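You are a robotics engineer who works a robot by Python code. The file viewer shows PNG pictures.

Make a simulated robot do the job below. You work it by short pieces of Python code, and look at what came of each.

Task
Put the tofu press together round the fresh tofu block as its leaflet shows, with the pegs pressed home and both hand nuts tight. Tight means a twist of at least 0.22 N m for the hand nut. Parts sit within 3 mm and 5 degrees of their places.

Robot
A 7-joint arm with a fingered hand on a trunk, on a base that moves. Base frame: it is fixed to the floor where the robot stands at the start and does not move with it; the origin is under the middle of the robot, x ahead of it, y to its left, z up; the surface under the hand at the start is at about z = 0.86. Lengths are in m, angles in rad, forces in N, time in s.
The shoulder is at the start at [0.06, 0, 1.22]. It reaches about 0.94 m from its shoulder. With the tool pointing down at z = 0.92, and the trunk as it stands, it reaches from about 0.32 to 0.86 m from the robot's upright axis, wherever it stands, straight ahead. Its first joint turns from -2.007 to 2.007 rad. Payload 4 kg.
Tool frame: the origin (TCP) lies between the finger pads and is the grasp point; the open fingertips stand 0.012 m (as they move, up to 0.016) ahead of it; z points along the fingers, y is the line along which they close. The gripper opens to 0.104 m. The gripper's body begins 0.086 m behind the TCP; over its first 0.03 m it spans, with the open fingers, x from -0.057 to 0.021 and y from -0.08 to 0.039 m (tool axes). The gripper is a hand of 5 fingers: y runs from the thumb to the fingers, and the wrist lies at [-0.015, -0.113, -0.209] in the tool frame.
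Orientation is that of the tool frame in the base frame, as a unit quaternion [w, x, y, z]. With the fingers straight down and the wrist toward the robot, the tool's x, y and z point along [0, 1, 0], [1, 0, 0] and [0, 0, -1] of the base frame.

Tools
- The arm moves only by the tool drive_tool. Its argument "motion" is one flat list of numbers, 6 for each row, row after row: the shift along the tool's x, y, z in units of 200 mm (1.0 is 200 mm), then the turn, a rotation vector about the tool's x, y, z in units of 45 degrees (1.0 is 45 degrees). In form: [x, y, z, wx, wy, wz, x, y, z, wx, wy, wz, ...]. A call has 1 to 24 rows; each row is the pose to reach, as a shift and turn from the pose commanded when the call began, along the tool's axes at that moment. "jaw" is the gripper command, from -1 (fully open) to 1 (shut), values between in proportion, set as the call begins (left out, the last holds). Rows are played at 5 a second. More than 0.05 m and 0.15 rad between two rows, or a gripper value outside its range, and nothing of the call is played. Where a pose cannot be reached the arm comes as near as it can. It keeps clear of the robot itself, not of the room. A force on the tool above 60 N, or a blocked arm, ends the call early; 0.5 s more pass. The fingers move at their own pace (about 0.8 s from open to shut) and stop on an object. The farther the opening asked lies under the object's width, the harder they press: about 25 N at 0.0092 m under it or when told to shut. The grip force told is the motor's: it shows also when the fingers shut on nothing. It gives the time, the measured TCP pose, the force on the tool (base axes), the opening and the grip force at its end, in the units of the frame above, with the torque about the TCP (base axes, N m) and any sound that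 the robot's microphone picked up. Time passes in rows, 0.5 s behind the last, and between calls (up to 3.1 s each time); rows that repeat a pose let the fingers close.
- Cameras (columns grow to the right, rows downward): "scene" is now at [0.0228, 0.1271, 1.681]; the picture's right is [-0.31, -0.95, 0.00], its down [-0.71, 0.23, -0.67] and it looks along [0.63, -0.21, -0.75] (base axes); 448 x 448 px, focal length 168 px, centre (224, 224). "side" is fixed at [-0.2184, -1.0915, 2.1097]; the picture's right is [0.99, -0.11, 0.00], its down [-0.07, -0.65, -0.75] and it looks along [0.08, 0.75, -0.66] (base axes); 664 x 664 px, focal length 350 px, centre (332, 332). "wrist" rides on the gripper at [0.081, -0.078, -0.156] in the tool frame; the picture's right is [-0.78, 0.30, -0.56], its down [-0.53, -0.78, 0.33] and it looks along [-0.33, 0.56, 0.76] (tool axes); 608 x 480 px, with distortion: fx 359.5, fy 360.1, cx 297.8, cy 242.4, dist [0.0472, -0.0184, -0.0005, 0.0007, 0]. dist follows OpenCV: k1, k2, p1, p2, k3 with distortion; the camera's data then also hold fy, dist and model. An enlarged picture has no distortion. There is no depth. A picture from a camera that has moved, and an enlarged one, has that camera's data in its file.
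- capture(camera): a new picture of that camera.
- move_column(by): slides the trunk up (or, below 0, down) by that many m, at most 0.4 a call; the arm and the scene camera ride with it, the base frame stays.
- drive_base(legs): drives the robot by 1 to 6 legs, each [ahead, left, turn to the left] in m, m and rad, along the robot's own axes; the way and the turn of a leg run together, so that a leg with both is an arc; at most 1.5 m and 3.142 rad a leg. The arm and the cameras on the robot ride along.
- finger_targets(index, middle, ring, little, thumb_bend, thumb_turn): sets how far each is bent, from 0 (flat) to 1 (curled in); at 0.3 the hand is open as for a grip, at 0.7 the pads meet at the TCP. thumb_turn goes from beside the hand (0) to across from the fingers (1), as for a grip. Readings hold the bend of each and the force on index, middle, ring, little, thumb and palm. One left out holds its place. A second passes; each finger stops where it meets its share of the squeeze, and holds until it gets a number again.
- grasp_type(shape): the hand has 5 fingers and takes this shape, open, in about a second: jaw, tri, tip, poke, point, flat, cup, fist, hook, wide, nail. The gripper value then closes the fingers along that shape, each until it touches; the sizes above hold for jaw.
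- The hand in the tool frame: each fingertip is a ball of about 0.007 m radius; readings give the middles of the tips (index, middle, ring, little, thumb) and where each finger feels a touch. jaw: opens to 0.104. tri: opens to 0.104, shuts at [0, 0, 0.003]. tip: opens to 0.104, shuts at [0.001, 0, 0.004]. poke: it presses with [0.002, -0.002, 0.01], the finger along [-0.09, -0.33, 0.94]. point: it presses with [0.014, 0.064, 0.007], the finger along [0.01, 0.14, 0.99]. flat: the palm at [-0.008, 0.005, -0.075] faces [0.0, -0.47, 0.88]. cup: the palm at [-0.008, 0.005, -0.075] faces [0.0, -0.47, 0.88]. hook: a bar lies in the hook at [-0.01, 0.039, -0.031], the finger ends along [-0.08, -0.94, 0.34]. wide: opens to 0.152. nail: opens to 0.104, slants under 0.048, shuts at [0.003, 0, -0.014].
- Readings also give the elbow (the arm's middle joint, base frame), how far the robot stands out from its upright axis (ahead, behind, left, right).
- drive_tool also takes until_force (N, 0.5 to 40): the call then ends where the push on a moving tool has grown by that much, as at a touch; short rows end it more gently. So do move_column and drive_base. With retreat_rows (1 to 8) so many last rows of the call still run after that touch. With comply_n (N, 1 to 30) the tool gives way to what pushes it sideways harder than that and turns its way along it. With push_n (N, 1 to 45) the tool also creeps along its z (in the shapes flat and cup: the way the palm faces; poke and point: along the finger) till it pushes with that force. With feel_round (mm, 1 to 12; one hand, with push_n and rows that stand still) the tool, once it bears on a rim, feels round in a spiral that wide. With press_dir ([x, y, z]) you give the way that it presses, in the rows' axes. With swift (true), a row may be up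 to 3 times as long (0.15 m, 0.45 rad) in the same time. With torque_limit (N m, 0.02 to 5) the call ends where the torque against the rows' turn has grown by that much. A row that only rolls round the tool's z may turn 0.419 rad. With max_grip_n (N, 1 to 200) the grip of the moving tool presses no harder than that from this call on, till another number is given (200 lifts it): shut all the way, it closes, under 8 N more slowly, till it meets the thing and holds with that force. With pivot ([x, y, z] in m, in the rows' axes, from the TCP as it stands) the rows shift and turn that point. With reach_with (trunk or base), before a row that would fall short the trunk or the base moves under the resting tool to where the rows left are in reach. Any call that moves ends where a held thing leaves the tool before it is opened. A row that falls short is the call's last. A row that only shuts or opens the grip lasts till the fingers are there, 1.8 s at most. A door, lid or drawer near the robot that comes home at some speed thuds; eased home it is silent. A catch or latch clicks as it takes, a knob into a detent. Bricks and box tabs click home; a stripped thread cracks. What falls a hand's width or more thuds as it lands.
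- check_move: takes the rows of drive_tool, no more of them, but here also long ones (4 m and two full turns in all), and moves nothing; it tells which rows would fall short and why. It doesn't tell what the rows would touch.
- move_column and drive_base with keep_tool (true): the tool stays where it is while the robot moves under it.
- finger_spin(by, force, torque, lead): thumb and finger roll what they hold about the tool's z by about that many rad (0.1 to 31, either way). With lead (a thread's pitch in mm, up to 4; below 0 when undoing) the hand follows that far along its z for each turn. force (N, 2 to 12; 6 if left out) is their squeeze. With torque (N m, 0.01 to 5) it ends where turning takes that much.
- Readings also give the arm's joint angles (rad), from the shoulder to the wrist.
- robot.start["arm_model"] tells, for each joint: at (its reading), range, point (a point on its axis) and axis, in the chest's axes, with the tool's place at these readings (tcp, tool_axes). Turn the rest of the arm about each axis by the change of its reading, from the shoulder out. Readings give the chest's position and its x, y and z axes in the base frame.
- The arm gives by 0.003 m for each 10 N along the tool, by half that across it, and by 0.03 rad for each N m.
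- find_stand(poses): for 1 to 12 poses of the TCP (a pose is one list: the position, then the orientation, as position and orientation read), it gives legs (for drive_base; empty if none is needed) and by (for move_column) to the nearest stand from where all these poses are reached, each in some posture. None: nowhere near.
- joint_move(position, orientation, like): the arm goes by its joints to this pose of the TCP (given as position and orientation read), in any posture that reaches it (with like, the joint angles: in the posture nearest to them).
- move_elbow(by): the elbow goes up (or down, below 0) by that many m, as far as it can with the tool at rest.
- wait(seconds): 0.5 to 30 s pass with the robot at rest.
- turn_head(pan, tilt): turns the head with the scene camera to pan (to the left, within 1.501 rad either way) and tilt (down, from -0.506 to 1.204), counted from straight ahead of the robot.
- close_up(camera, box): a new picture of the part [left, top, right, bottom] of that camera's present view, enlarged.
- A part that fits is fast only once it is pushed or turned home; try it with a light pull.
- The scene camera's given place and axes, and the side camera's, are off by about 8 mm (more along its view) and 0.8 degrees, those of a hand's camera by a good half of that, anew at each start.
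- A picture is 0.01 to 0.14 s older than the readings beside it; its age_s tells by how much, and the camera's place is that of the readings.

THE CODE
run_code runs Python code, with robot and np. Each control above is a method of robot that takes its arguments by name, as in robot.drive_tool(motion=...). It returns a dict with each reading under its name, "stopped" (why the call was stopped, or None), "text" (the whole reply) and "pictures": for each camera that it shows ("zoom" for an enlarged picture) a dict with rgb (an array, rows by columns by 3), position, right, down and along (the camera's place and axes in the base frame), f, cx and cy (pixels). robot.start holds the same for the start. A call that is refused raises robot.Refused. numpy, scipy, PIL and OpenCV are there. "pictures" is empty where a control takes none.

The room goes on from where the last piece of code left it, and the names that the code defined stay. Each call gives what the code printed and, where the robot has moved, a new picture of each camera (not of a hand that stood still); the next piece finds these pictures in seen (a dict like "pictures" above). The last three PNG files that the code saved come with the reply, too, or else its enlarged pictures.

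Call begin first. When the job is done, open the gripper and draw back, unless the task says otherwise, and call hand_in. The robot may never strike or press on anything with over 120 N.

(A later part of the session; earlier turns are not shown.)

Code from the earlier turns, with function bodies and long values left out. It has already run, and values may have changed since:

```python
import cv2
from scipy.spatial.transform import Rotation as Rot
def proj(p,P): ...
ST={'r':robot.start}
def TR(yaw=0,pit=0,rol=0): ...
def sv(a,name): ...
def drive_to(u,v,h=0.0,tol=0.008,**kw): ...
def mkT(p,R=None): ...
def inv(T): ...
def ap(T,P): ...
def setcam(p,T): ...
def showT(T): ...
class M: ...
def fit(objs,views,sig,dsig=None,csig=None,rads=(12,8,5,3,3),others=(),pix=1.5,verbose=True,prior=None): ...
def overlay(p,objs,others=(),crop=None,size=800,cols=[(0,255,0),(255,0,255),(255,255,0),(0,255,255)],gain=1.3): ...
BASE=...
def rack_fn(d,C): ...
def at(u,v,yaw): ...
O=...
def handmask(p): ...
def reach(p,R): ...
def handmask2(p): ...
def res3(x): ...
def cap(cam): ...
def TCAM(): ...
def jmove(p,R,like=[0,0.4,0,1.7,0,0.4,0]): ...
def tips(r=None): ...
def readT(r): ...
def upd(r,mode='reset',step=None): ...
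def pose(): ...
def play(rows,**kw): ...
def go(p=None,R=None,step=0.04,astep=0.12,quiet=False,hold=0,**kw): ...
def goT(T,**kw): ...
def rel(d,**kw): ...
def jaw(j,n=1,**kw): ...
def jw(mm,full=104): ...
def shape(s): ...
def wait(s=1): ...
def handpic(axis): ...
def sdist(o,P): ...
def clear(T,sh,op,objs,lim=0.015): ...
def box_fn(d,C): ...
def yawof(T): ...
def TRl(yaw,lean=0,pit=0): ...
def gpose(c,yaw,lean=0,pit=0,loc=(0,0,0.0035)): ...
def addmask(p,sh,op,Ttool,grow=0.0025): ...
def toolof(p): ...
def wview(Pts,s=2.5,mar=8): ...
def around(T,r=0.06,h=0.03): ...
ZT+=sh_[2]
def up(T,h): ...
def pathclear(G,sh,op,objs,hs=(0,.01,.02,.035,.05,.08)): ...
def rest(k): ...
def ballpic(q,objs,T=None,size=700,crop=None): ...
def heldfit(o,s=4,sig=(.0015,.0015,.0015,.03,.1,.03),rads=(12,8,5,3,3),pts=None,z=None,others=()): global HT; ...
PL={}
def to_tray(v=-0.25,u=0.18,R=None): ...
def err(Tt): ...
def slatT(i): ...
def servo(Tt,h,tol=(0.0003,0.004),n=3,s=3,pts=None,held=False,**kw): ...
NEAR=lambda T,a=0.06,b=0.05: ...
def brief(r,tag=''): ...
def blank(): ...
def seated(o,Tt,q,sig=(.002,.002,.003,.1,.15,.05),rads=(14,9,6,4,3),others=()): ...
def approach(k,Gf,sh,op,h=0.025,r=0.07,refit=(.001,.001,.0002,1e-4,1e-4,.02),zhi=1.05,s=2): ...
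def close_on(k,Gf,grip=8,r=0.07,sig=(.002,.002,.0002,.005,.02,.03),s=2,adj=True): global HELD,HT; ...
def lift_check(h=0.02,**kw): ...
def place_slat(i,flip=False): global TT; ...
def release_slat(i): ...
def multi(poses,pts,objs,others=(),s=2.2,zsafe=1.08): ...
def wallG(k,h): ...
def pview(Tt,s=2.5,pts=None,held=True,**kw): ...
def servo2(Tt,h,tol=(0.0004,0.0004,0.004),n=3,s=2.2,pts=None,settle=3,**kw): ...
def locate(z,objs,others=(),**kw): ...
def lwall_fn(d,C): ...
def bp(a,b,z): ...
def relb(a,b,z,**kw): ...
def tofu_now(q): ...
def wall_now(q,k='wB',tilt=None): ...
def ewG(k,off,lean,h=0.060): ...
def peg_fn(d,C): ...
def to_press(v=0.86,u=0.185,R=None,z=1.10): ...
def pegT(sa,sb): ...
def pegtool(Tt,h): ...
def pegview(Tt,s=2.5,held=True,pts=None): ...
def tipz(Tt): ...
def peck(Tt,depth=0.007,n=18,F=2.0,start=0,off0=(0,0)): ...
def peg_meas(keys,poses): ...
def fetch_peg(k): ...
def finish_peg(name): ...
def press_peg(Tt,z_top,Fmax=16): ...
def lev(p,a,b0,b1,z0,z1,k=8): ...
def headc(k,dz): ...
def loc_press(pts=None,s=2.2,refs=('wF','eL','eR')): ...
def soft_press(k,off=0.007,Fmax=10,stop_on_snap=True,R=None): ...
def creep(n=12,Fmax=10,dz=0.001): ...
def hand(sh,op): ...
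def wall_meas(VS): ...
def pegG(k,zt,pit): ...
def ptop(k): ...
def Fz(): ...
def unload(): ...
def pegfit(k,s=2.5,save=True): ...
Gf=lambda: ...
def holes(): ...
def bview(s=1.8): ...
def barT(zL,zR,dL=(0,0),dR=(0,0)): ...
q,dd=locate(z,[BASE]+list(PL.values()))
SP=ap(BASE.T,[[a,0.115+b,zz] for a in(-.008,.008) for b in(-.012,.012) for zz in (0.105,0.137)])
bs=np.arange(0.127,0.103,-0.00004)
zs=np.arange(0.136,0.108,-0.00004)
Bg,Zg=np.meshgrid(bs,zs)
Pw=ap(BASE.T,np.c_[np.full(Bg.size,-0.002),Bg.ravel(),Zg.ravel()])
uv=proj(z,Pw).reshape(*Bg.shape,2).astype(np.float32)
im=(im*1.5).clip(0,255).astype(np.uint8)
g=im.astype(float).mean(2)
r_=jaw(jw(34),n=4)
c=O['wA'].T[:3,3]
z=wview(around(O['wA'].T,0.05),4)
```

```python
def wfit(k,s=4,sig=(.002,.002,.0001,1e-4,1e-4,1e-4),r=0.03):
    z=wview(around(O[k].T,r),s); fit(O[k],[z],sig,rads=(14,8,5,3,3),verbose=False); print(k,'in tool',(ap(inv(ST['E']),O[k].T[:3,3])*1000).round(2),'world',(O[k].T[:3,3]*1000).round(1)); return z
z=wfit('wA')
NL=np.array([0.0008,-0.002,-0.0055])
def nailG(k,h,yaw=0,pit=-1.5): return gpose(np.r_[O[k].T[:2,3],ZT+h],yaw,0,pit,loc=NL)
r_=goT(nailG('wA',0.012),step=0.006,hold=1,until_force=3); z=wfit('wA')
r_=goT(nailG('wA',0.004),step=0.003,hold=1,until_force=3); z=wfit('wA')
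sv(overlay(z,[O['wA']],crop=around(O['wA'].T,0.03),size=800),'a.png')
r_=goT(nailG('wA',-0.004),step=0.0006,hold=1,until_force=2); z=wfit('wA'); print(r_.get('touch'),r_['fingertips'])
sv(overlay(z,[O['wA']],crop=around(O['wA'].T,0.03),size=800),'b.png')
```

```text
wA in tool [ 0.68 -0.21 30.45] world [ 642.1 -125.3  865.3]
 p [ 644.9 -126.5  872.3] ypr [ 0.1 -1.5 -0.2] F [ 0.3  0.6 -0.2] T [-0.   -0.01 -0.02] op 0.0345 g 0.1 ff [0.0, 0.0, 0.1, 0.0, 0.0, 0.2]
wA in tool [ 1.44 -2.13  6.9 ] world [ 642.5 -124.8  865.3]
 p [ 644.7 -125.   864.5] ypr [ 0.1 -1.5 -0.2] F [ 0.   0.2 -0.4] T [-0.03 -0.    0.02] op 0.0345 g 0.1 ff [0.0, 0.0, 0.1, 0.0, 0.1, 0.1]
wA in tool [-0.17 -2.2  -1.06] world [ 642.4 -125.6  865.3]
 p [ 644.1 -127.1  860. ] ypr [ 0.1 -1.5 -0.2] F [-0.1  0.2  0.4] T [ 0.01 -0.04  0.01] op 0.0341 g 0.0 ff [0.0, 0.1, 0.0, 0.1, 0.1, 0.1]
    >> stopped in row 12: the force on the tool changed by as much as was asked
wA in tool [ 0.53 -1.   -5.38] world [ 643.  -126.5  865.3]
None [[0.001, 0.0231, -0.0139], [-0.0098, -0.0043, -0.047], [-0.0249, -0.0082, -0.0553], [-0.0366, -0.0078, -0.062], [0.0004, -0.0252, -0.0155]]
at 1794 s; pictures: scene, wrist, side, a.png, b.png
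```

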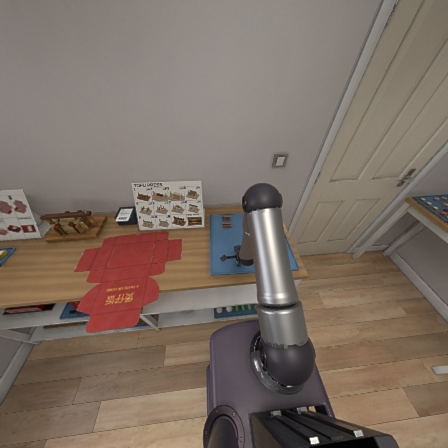

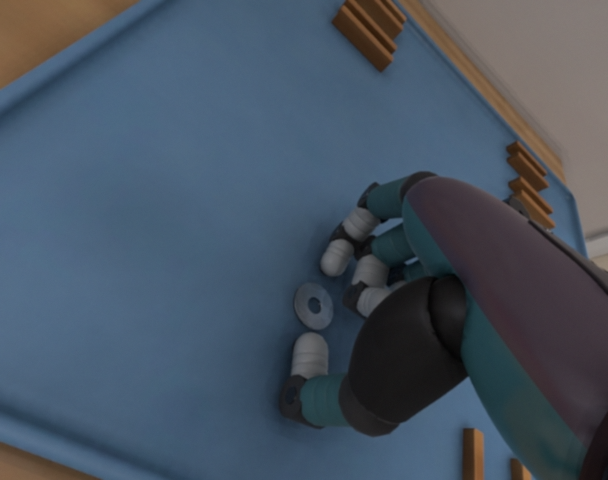

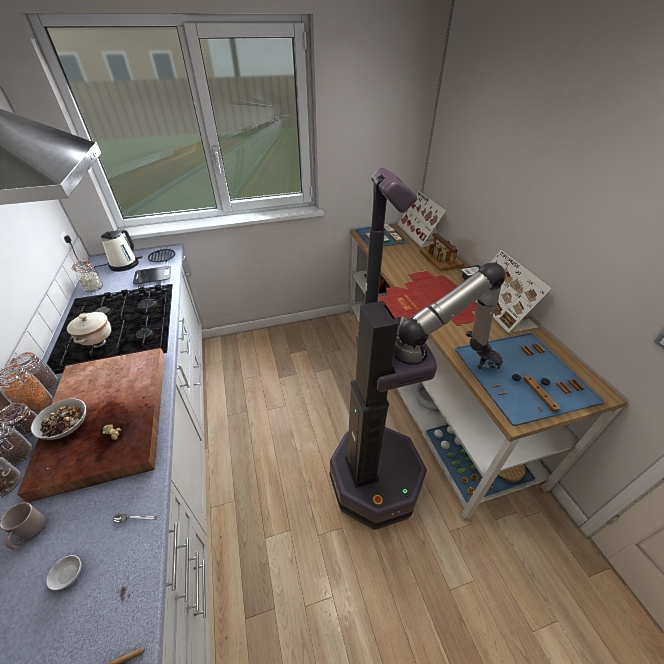

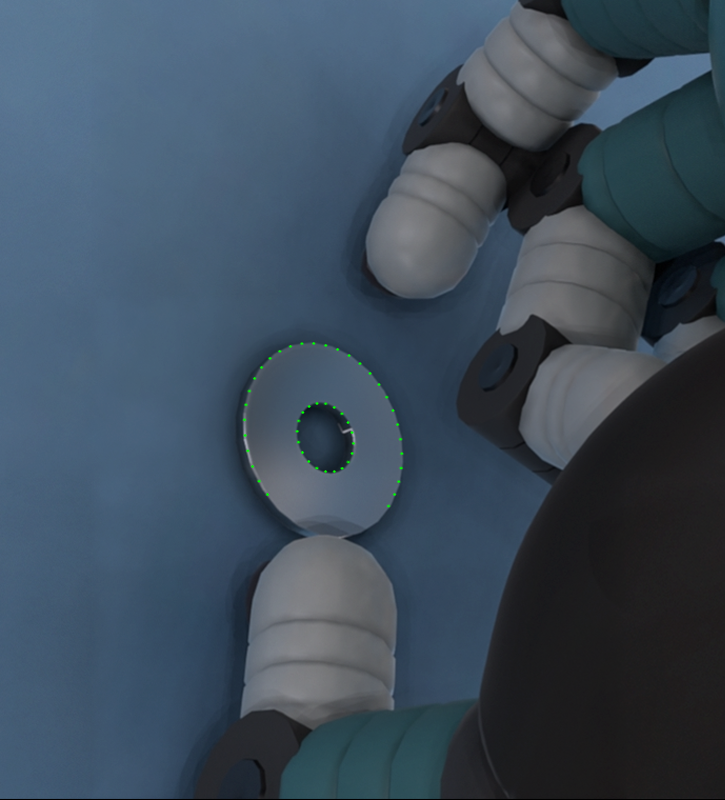

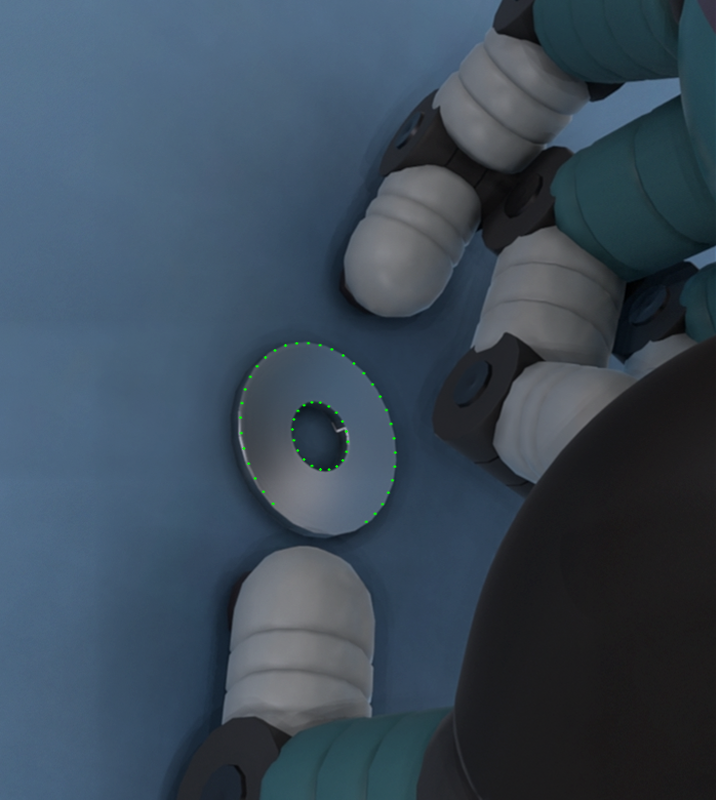

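```python
r_=play([np.zeros(6)]*5,push_n=3); brief(r_); print(r_.get('touch'),r_['fingertips'])
r_=play([np.zeros(6)]*8,jaw=1.0,max_grip_n=5,push_n=3); brief(r_); print(r_.get('touch'),r_['fingertips'])
z=wview(around(O['wA'].T,0.03),4); sv(overlay(z,[O['wA']],crop=around(O['wA'].T,0.03),size=800),'a.png')
```

```text
p [ 644.  -127.9  859.9] ypr [ 0.1 -1.5 -0.2] F [-0.4 -0.7  2.8] T [-0.02  0.13  0.02] op 0.0346 g 0.1 ff [0.0, 0.0, 0.1, 0.0, 3.7, 0.0]
[None, None, None, None, [-0.0008, -0.0269, -0.0078]] [[0.001, 0.0231, -0.0139], [-0.0098, -0.0043, -0.047], [-0.0249, -0.0082, -0.0553], [-0.0366, -0.0078, -0.062], [0.0009, -0.0249, -0.0163]]
 p [ 644.2 -126.8  860. ] ypr [ 0.1 -1.6 -0.1] F [-0.6 -0.3  3.1] T [-0.02  0.05  0.03] op 0.0166 g 5.3 ff [6.4, 0.1, 0.1, 0.0, 7.1, 0.1]
[[0.0015, 0.0108, -0.0068], None, None, None, [-0.0012, -0.013, -0.0065]] [[0.0031, 0.0148, -0.013], [-0.0075, -0.0033, -0.0568], [-0.0252, -0.0059, -0.0641], [-0.0376, -0.0055, -0.0694], [0.0019, -0.018, -0.015]]
at 1798 s; pictures: scene, wrist, side, a.png
```

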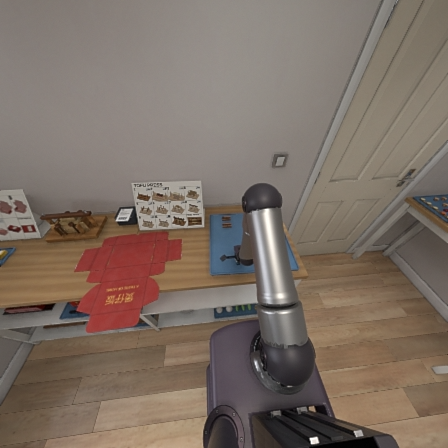

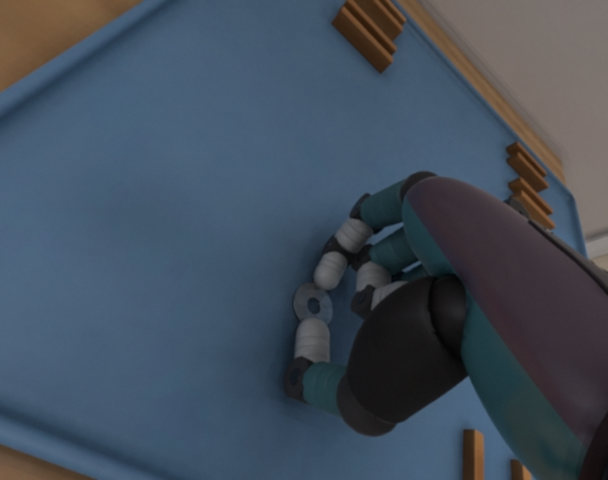

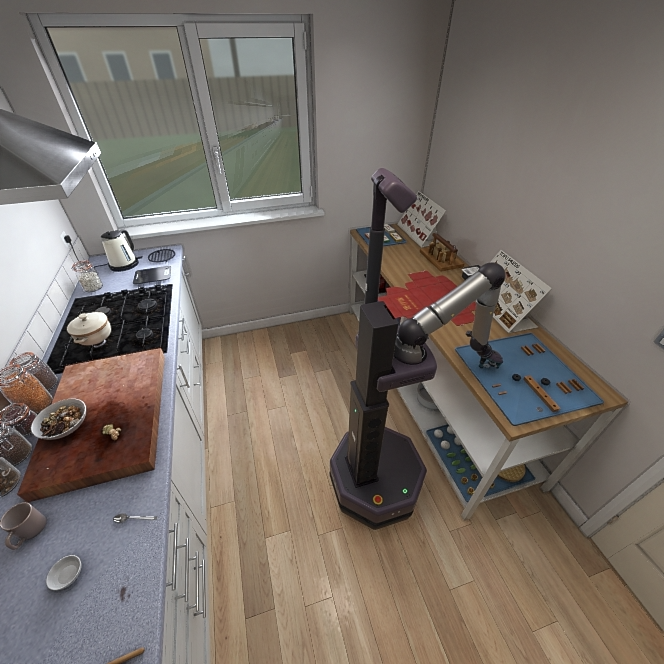

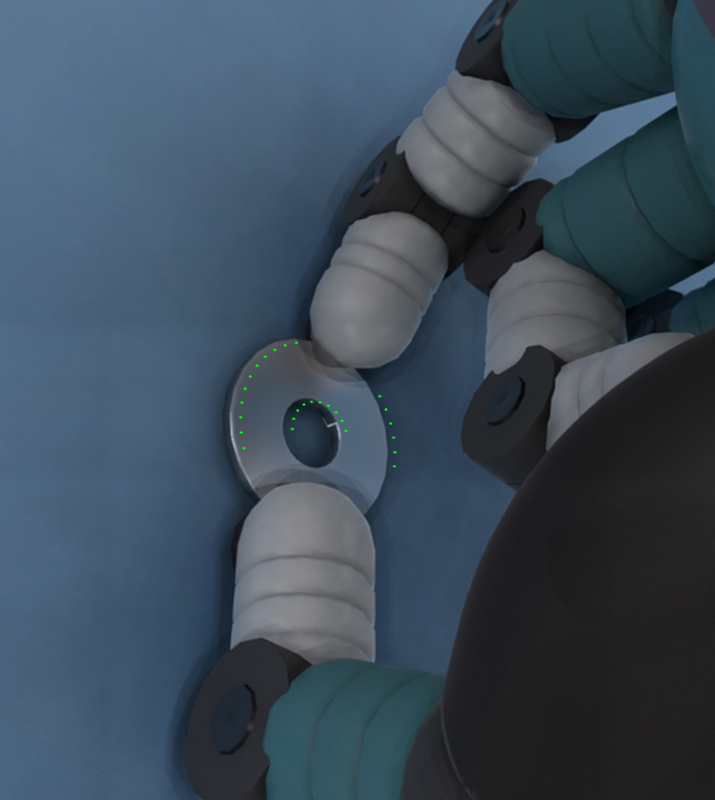

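```python
HELD=O.pop('wA'); HT=mkT([0.0008,-0.0015,-0.0055],Rot.from_euler('x',180,degrees=True).as_matrix())
r_=rel([0,0,0.016],step=0.008,hold=3); print(r_.get('touch'),r_['fingertips'])
HELD.T=ST['E']@HT
z=wview(around(HELD.T,0.025),5)
fit(HELD,[z],(.002,.002,.001,.15,.15,1e-4),rads=(18,12,8,5,3,3)); HT=inv(toolof(z))@HELD.T; print(showT(HT))
sv(overlay(z,[HELD],crop=around(HELD.T,0.025),size=800),'a.png')
```

```text
p [ 643.7 -127.5  872.7] ypr [ 0.1 -1.5 -0.2] F [-0.3 -0.3 -0. ] T [ 0.02 -0.01  0.01] op 0.0166 g 3.2 ff [3.7, 0.0, 0.0, 0.0, 3.8, 0.0]
[[0.0011, 0.0095, -0.0075], None, None, None, [-0.0004, -0.0123, -0.007]] [[0.0031, 0.0148, -0.013], [-0.0083, -0.0026, -0.0544], [-0.0243, -0.0067, -0.0624], [-0.0371, -0.0071, -0.0673], [0.0021, -0.018, -0.0135]]
fit n 27 med|r| 0.18 inl 0.85
   p [ 642.2 -125.7  879.7] ypr [90.08  1.39 -0.58] d [ 0.6  0.1 -0.1 17.4 21.2 -0. ] sd [ 0.5  0.5  0.9 40.7 28.7  0.1]
p [ 1.6 -1.9 -5.7] ypr [  -0.01   -1.22 -178.99]
at 1799 s; pictures: scene, wrist, side, a.png
```

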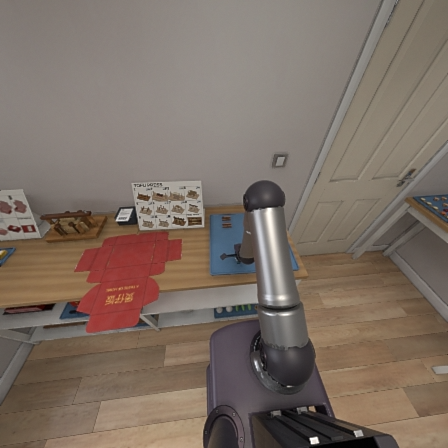

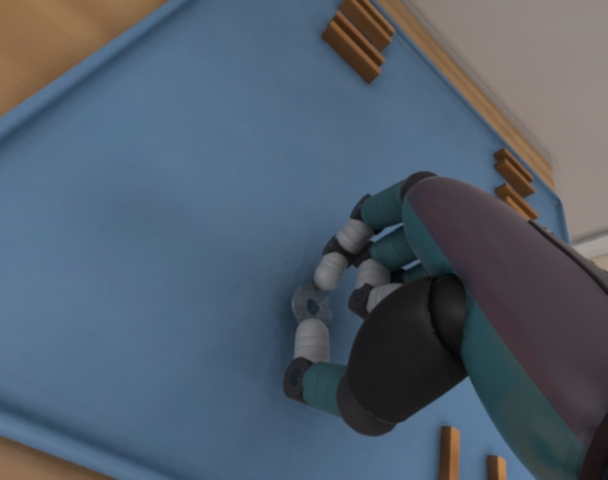

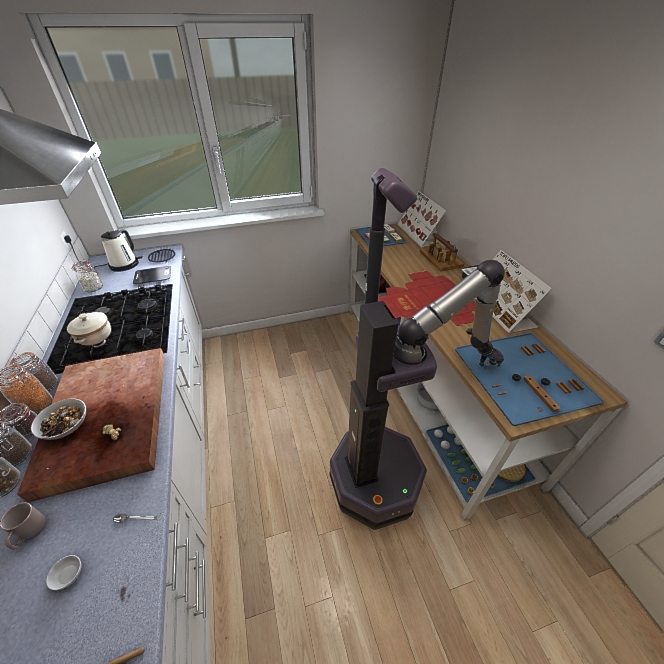

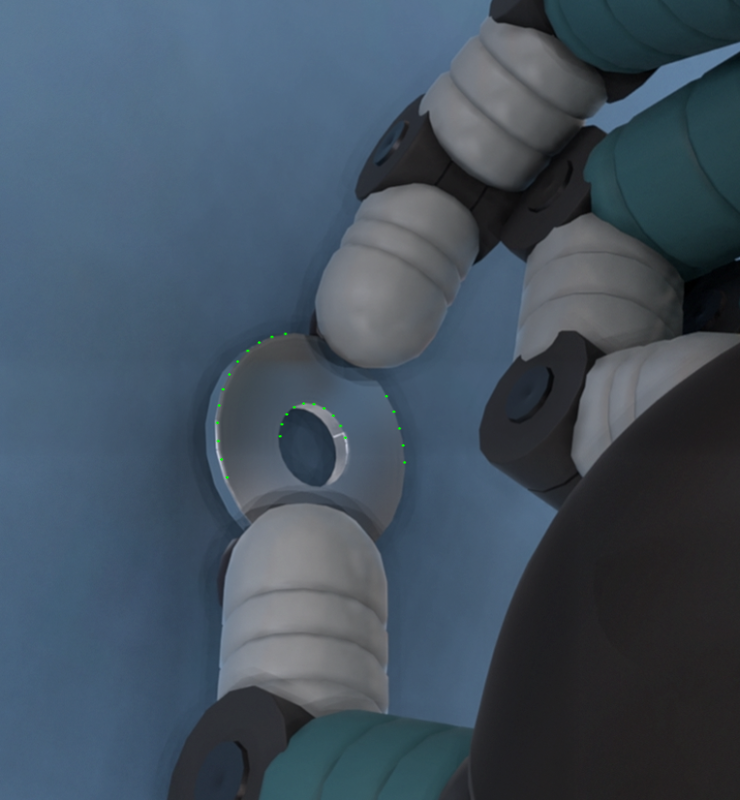

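```python
rel([0,0,0.05],step=0.008,quiet=True); rel([0.04,0,0.16],step=0.02,quiet=True); brief(ST['r'])
drive_to(0.155,0.93,tol=0.02); brief(ST['r']); drive_to(0.188,0.93,tol=0.005); brief(ST['r']); print(ST['r'].get('touch'))
def studT(sb): return BASE.T@mkT([0,sb*BASE.dims['pb'],0.1307])
TS=studT(1)
R_=TR(0,-0.5)
p=TS[:3,3]+[0,0,0.05]-R_@HT[:3,3]
go([p[0]-0.1,p[1],1.09],R_,step=0.02,quiet=True); go(p,R_,step=0.015,hold=2,until_force=3)
w=cap('wrist'); HELD.T=ST['E']@HT
z=wview(np.vstack([ap(BASE.T,[[a,b,zz] for a in(-.07,.06) for b in(0.0,.145) for zz in(0.0,0.13)]),around(HELD.T,0.02)]),2.5)
q,dd=locate(z,[BASE]+list(PL.values()),others=[HELD])
sv(overlay(q,[HELD,BASE,PL['bar']],others=list(PL.values()),size=1100),'a.png')
```

```text
p [ 684.7 -128.3 1085.3] ypr [ 0.1 -1.6 -0.1] F [-0.4 -0.1 -0.1] T [0. 0. 0.] op 0.0166 g 3.0 ff [3.6, 0.1, 0.0, 0.1, 3.7, 0.0]
robot (array([0.1565, 0.9298, 1.2179]), np.float64(0.03785108355648603))
 p [ 720.9  949.1 1085.4] ypr [-0.  -1.7  0.3] F [-0.7  1.1 -0.9] T [ 0.02  0.01 -0.03] op 0.0166 g 3.0 ff [3.8, 0.1, 0.0, 0.0, 3.7, 0.0]
robot (array([0.1856, 0.9298, 1.2175]), np.float64(0.03220915208656194))
 p [ 751.2  949.3 1084.1] ypr [-0.  -1.7  0.3] F [-0.2  0.  -0.7] T [ 0.02 -0.   -0.01] op 0.0166 g 3.1 ff [3.7, 0.1, 0.1, 0.0, 3.7, 0.0]
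[[0.0008, 0.0101, -0.0076], None, None, None, [-0.001, -0.0126, -0.0068]]
 p [ 955.9  980.1 1066.2] ypr [ 0.1 -0.5 -0. ] F [-0.5  0.4 -0.3] T [-0.01  0.02  0.01] op 0.0166 g 2.9 ff [3.6, 0.1, 0.0, 0.0, 3.7, 0.1]
locate: n 598 med 0.52 tool seen - believed [-0.6 -0.2 -0.5] [-1.  -1.4  1.4]
at 1818 s; pictures: scene, wrist, side, a.png
```

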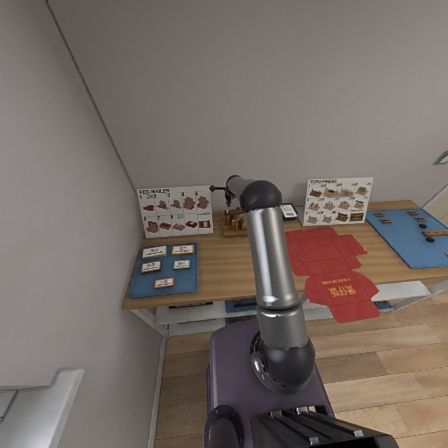

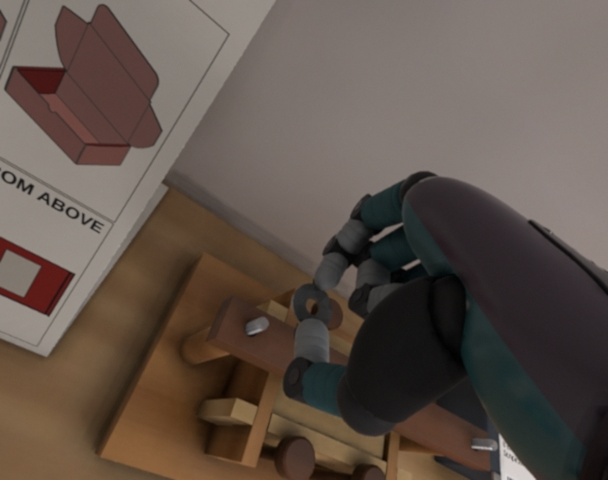

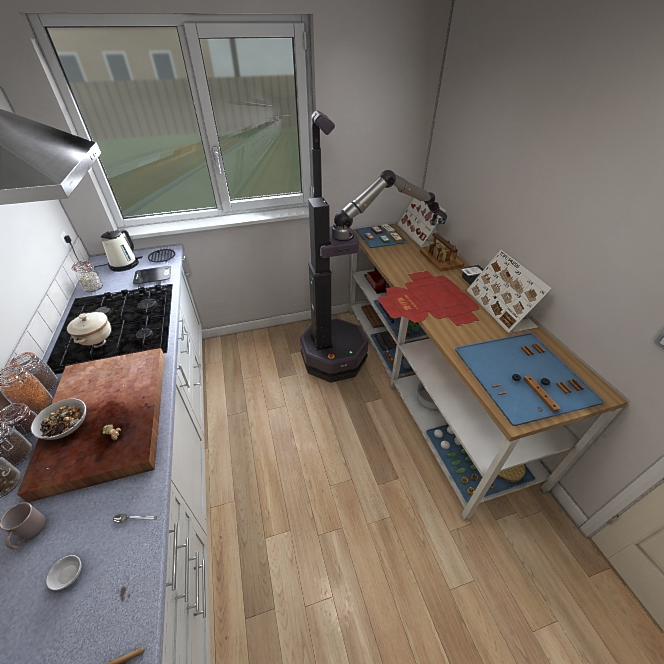

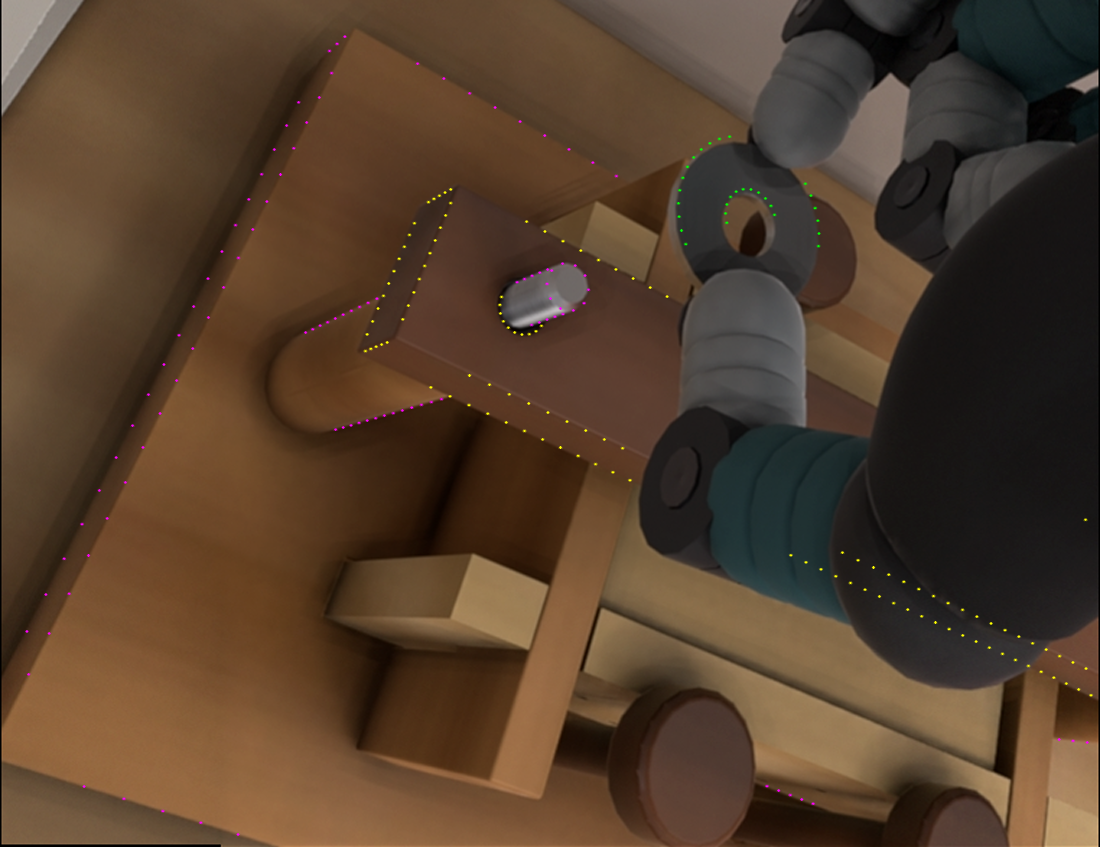

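```python
def sview(TS,sb,s=3,zoomfit=5,sig=(.001,.001,.0003,.08,.08,1e-4),rads=(14,8,5,3,3),r=0.02):
    global HT
    HELD.T=ST['E']@HT
    z=wview(np.vstack([ap(BASE.T,[[a,sb*0.115+b,zz] for a in(-.07,.06) for b in(-.06,.035) for zz in(0.0,0.13)]),around(HELD.T,r)]),s)
    q,dd=locate(z,[BASE]+list(PL.values()),others=[HELD])
    Tt=toolof(q); HELD.T=Tt@HT; fit(HELD,[q],sig,rads=rads,verbose=False); HT=inv(Tt)@HELD.T
    e=ap(inv(TS),(ST['E']@HT)[:3,3])*1000; print('   in hand',showT(HT),' vs stud top',e.round(2),'tilt',np.degrees((TS[:3,:3].T@(ST['E']@HT)[:3,2])[:2]).round(1)); return q,e
def over(TS,h,R=None,**kw):
    R=ST['E'][:3,:3] if R is None else R
    return go(TS[:3,3]+[0,0,h]-R@HT[:3,3],R,**kw)
q,e=sview(TS,1)
over(TS,0.012,step=0.008,hold=1,quiet=True,until_force=2); q,e=sview(TS,1)
for it in range(3):
    over(TS,0.003,step=0.003,hold=2,quiet=True,until_force=2); q,e=sview(TS,1)
    if np.hypot(*e[:2])<0.4: break
sv(overlay(q,[HELD,BASE,PL['bar']],crop=around(HELD.T,0.035),others=list(PL.values()),size=1000),'a.png')
```

```text
locate: n 572 med 0.59 tool seen - believed [-0.2  0.1 -0. ] [-0.5 -0.9  0.3]
   in hand p [ 1.7 -2.1 -5.7] ypr [  -0.02   -2.23 -179.48]  vs stud top [-1.07 -0.28 49.29] tilt [-0.1  2.3]
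locate: n 420 med 0.62 tool seen - believed [ 0.9  0.5 -0.1] [-0.7 -0.6  0.5]
   in hand p [ 1.7 -2.1 -5.7] ypr [  -0.02   -2.1  -179.53]  vs stud top [ 1.04  0.5  12.05] tilt [-0.1  2.2]
locate: n 393 med 0.68 tool seen - believed [ 0.4 -0.5  0.6] [ 0.8 -0.7 -0.4]
   in hand p [ 1.8 -2.1 -5.7] ypr [  -0.02   -2.06 -179.47]  vs stud top [ 0.44 -0.53  3.61] tilt [-0.1  2.2]
locate: n 394 med 0.64 tool seen - believed [-0.4 -0.2  0.5] [ 1.4 -0.2 -0.1]
   in hand p [ 1.7 -2.1 -5.7] ypr [  -0.02   -2.08 -179.5 ]  vs stud top [-0.49 -0.03  3.58] tilt [-0.1  2.1]
locate: n 384 med 0.61 tool seen - believed [-0.3 -0.2 -0.7] [ 0.7 -0.3  0.1]
   in hand p [ 1.7 -2.2 -5.7] ypr [  -0.02   -2.04 -179.49]  vs stud top [-0.4  -0.13  2.16] tilt [-0.1  2. ]
at 1824 s; pictures: scene, wrist, side, a.png
```

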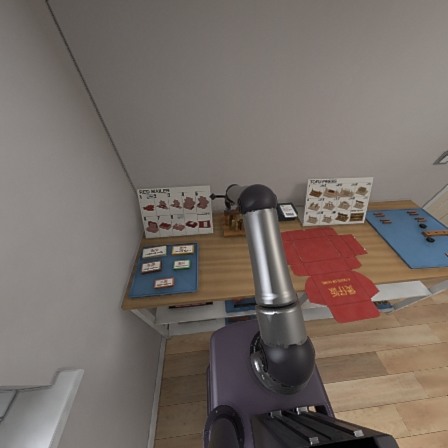

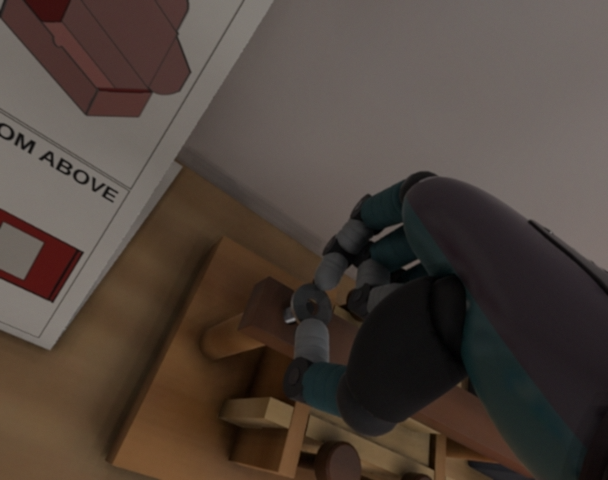

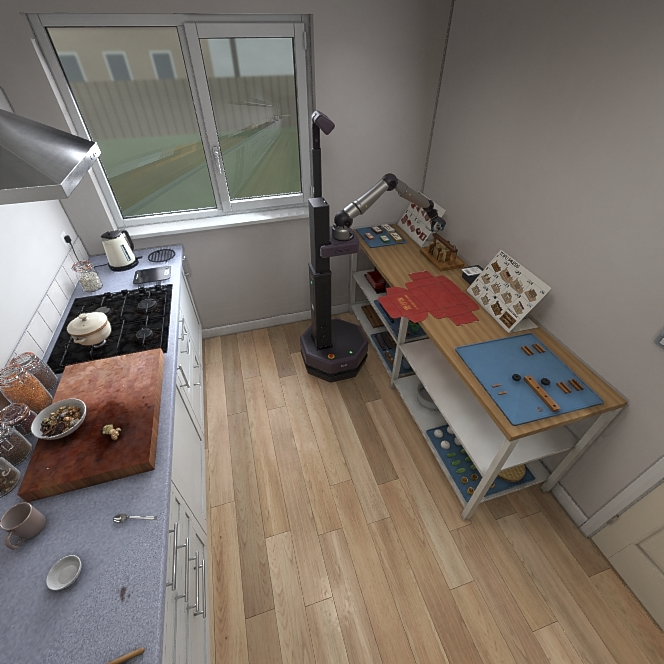

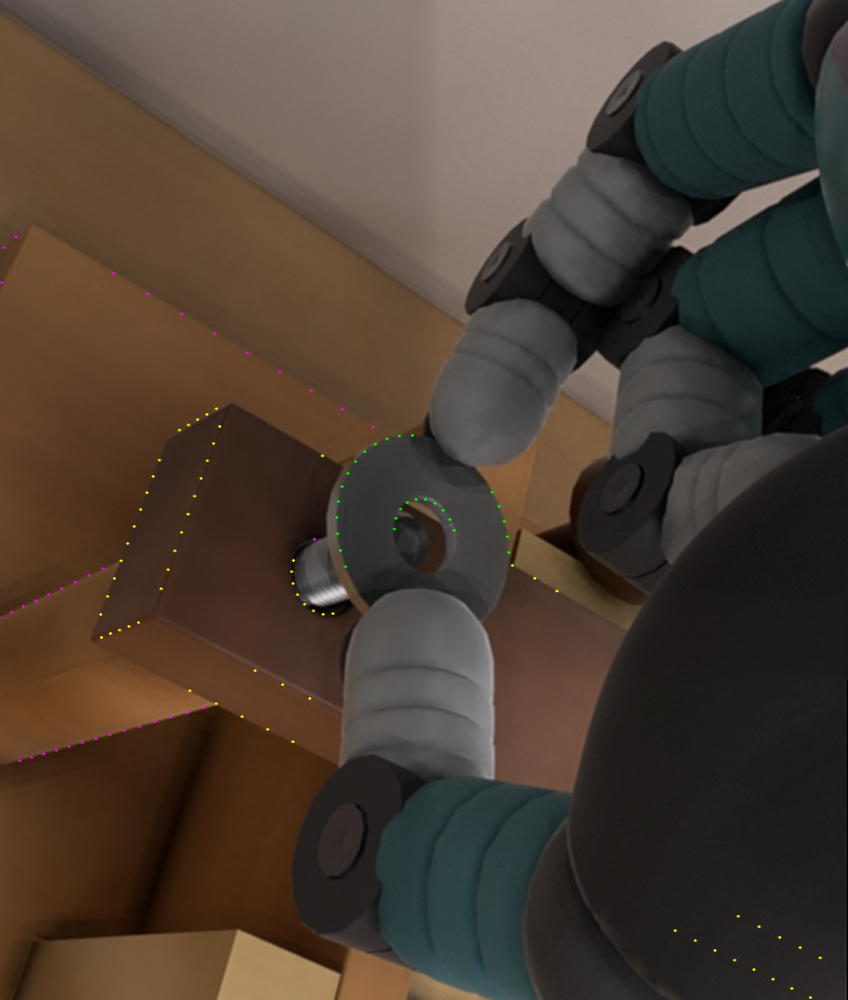

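```python
r_=over(TS,-0.0015,step=0.0006,hold=2,until_force=1.5); q,e=sview(TS,1); print(r_.get('touch'))
z=wview(around(HELD.T,0.02),6); sv((z['rgb']*1.5).clip(0,255).astype(np.uint8),'a.png')
```

```text
p [ 957.7  979.2 1015.1] ypr [-0.  -0.5 -0. ] F [-0.4  0.4 -0.1] T [ 0.01 -0.02  0.01] op 0.0166 g 3.0 ff [3.7, 0.1, 0.1, 0.1, 3.7, 0.1]
locate: n 370 med 0.62 tool seen - believed [ 0.5 -0.2 -0.1] [ 0.3 -0.2  0.2]
   in hand p [ 1.8 -2.2 -5.7] ypr [  -0.02   -2.1  -179.57]  vs stud top [ 0.55 -0.13 -1.54] tilt [-0.2  2.1]
[[-0.0001, 0.0102, -0.0074], None, None, None, [-0.0002, -0.012, -0.0066]]
at 1826 s; pictures: scene, wrist, side, a.png
```

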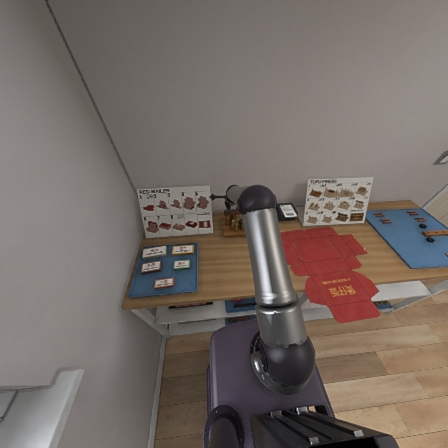

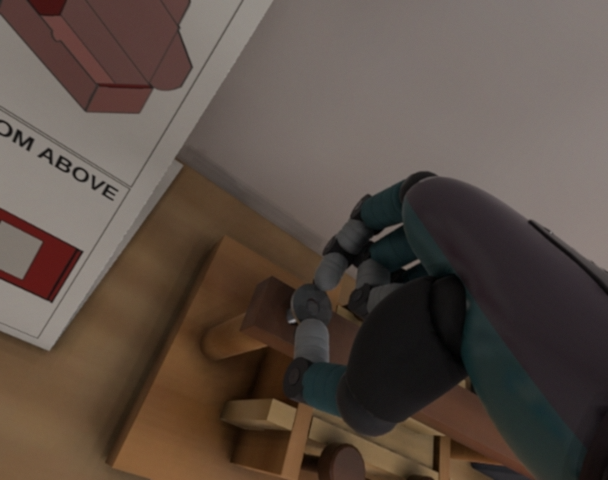

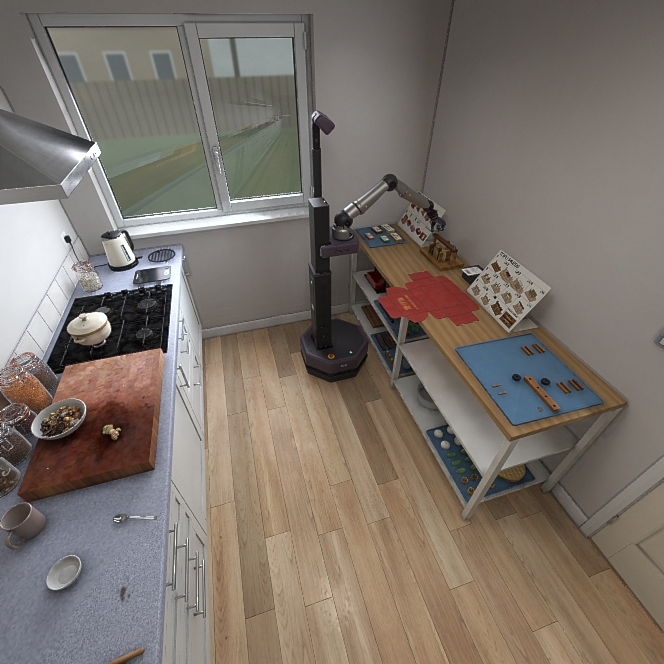

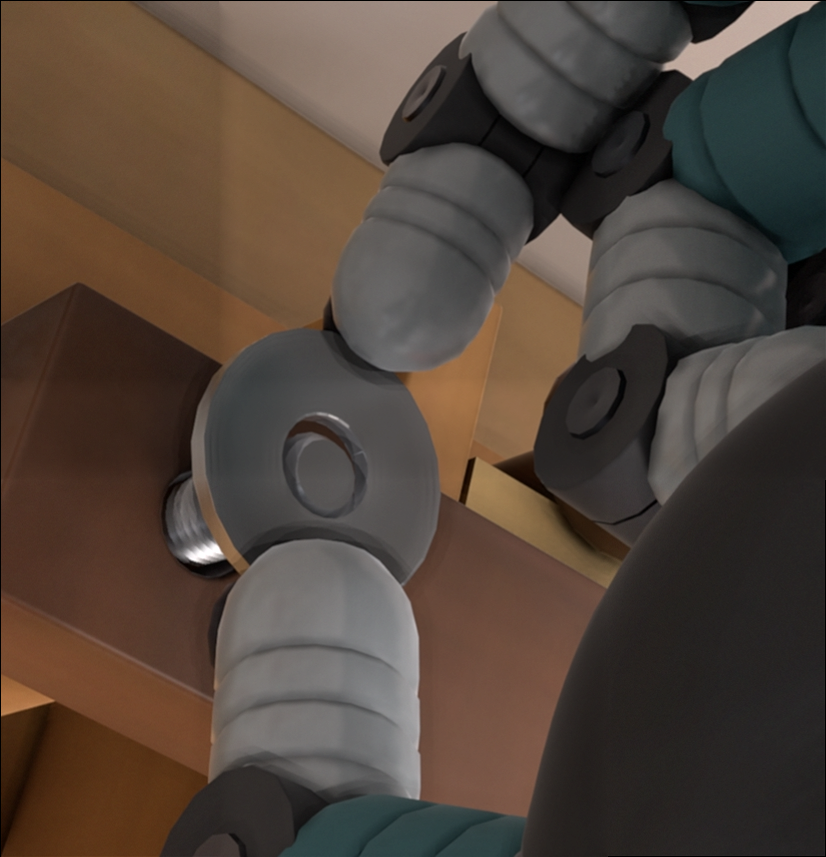

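```python
r_=over(TS,-0.0025,step=0.0006,hold=1,until_force=1.5,quiet=True)
r_=over(TS,-0.007,step=0.0008,hold=1,until_force=1.5); q,e=sview(TS,1); print(r_.get('touch'))
z=wview(around(HELD.T,0.02),5); sv((z['rgb']*1.5).clip(0,255).astype(np.uint8),'a.png')
if not r_['stopped'] and r_['opening']>0.014:
    r_=over(TS,-0.0165,step=0.001,hold=1,until_force=1.5); q,e=sview(TS,1); print(r_.get('touch'))
    z=wview(around(HELD.T,0.02),5); sv((z['rgb']*1.5).clip(0,255).astype(np.uint8),'b.png')
```

```text
p [ 955.9  980.6 1008.7] ypr [ 0.1 -0.4  0. ] F [ 0.8 -0.2  0.7] T [-0.01  0.01  0.01] op 0.0166 g 2.5 ff [3.8, 0.1, 0.0, 0.1, 3.4, 0.0]
    >> stopped in row 7: the force on the tool changed by as much as was asked
locate: n 369 med 0.69 tool seen - believed [ 0.4 -0.8  0.1] [ 0.4 -0.7 -0.4]
   in hand p [ 2.3 -2.5 -5.7] ypr [  0.03  -6.18 177.94]  vs stud top [-0.76  0.46 -6.92] tilt [-2.4  6.2]
[[0.0, 0.0094, -0.0079], None, None, None, [-0.0015, -0.0123, -0.007]]
at 1829 s; pictures: scene, wrist, side, a.png
```

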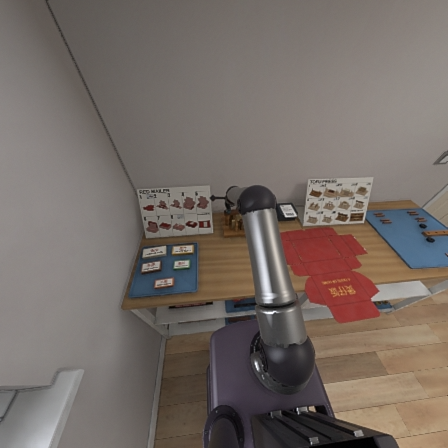

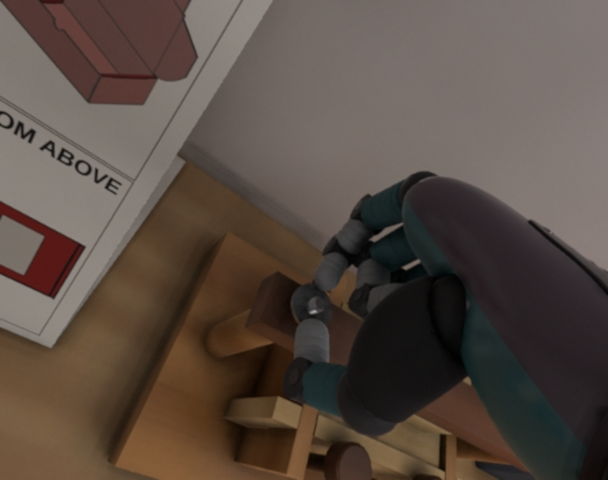

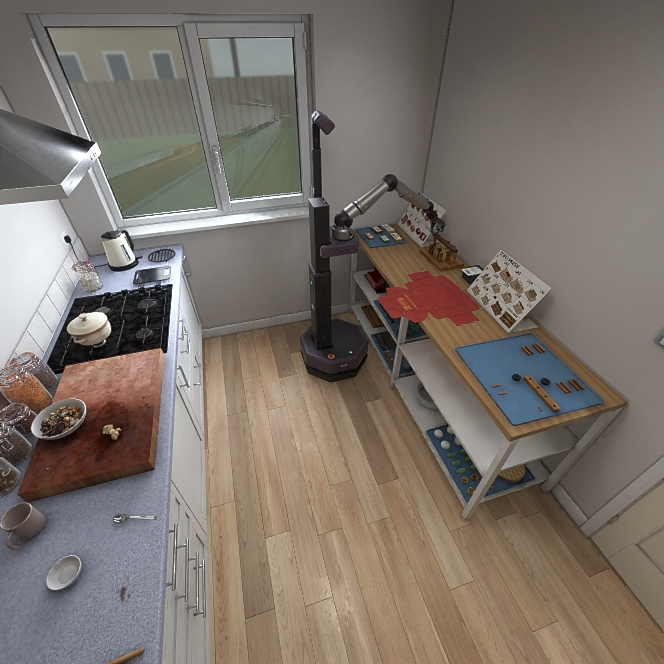

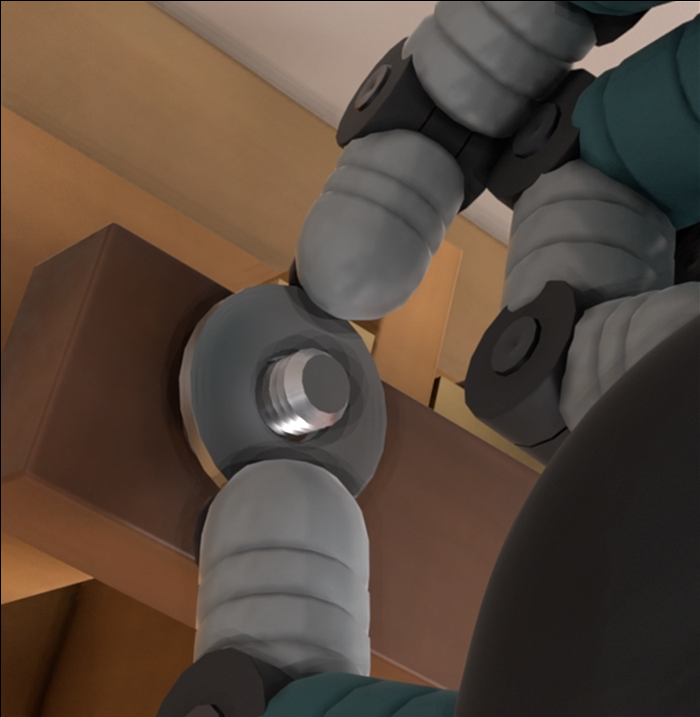

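```python
r_=relb(0.6,-0.3,-0.5,step=0.001,hold=1,quiet=True)
r_=relb(0,0,-9,step=0.001,hold=1,until_force=3); q,e=sview(TS,1); print(r_.get('touch'))
z=wview(around(HELD.T,0.02),5); sv((z['rgb']*1.5).clip(0,255).astype(np.uint8),'a.png')
```

```text
p [ 957.4  979.2 1000.9] ypr [-0.  -0.5 -0. ] F [-0.1  0.5 -0.1] T [ 0.01 -0.04  0.02] op 0.0166 g 3.3 ff [3.7, 0.0, 0.0, 0.0, 3.7, 0.0]
locate: n 344 med 0.70 tool seen - believed [-0.1 -0.3  1.1] [-0.1 -0.3 -0.2]
   in hand p [ 2.2 -2.6 -5.7] ypr [  0.05  -6.55 176.71]  vs stud top [ -0.35  -0.14 -15.2 ] tilt [-3.6  6.6]
[[0.0001, 0.0103, -0.0058], None, None, None, [-0.0011, -0.0118, -0.0069]]
at 1832 s; pictures: scene, wrist, side, a.png
```

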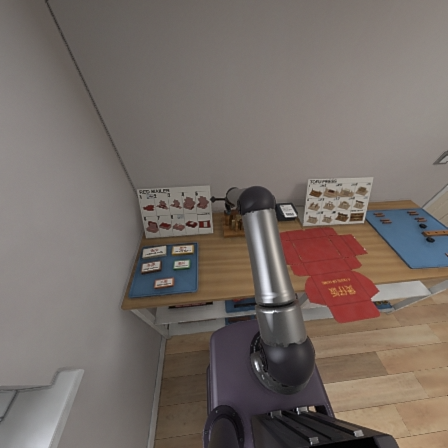

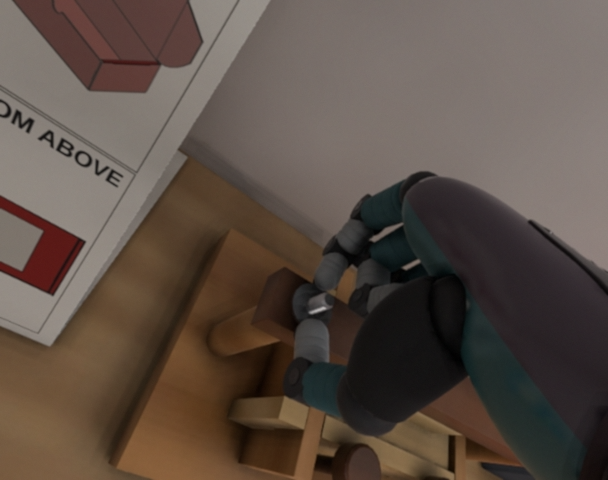

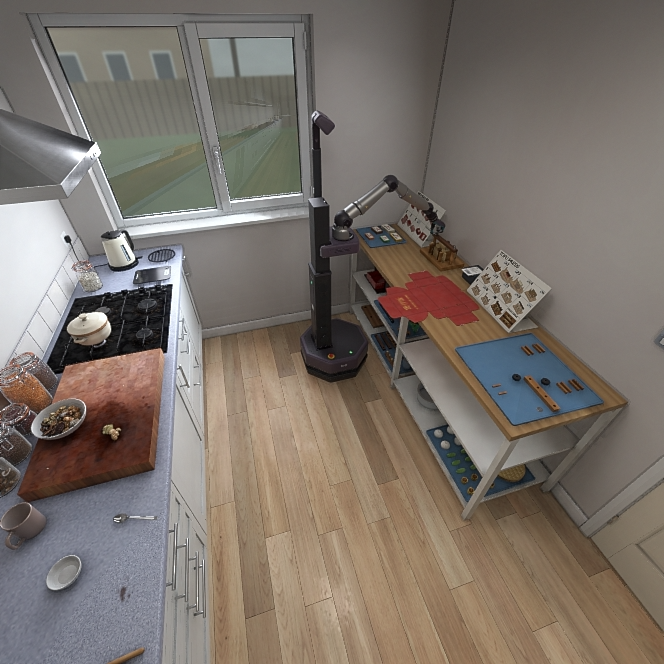

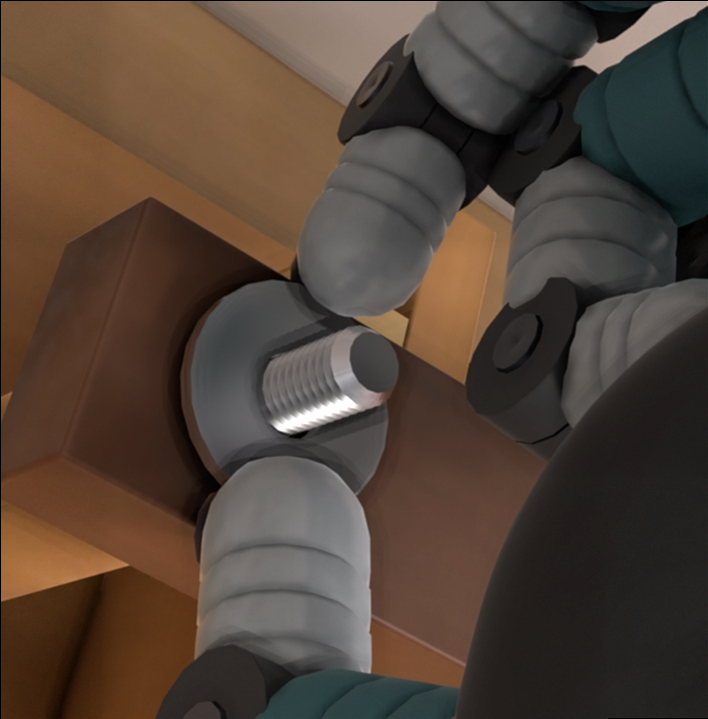

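```python
r_=relb(0,0,-1.5,step=0.001,hold=1,until_force=2)
r_=jaw(jw(32),n=4); brief(r_)
rel([0,0,0.04],step=0.005,until_force=3,quiet=True)
def wcheck(o,sb,key):
    o.T=BASE.T@mkT([0,sb*0.115,0.1125]); PL[key]=o
    z=wview(np.vstack([ap(BASE.T,[[a,sb*0.115+b,zz] for a in(-.07,.06) for b in(-.06,.035) for zz in(0.0,0.13)])]),3.5)
    q,dd=locate(z,[BASE]+[x for k,x in PL.items() if k!=key],others=[o])
    fit(o,[q],(.0005,.0005,.002,.05,.05,1e-4),rads=(10,6,4,3),others=[BASE,PL['bar']]); print(key,showT(inv(BASE.T)@o.T))
    sv(overlay(q,[o],crop=around(o.T,0.03),others=[BASE]+list(PL.values()),size=800),'a.png')
wcheck(HELD,1,'kL')
```

```text
p [956.6 978.8 998.7] ypr [-0.  -0.5 -0. ] F [0.3 0.  0.1] T [-0.01  0.05  0.02] op 0.0166 g 3.3 ff [3.7, 0.0, 0.0, 0.1, 3.7, 0.0]
 p [956.6 978.8 998.6] ypr [-0.  -0.5 -0. ] F [ 0.1 -0.  -0. ] T [ 0.04  0.   -0.03] op 0.0314 g 0.0 ff [0.1, 0.0, 0.0, 0.0, 0.1, 0.0]
locate: n 500 med 0.64 tool seen - believed [ 0.   0.6 -1.1] [-1.4 -0.9  1.6]
fit n 40 med|r| 0.44 inl 0.95
   p [ 955.   981.  1003.8] ypr [ 1.82 -1.17 -1.  ] d [ -0.2  -0.1   0.7 -17.4 -20.4   0. ] sd [ 0.3  0.3  0.7 27.7 28.5  0.1]
kL p [ -0.2 114.9 113.2] ypr [ 0.01 -1.17 -1.  ]
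at 1837 s; pictures: scene, wrist, side, a.png
```

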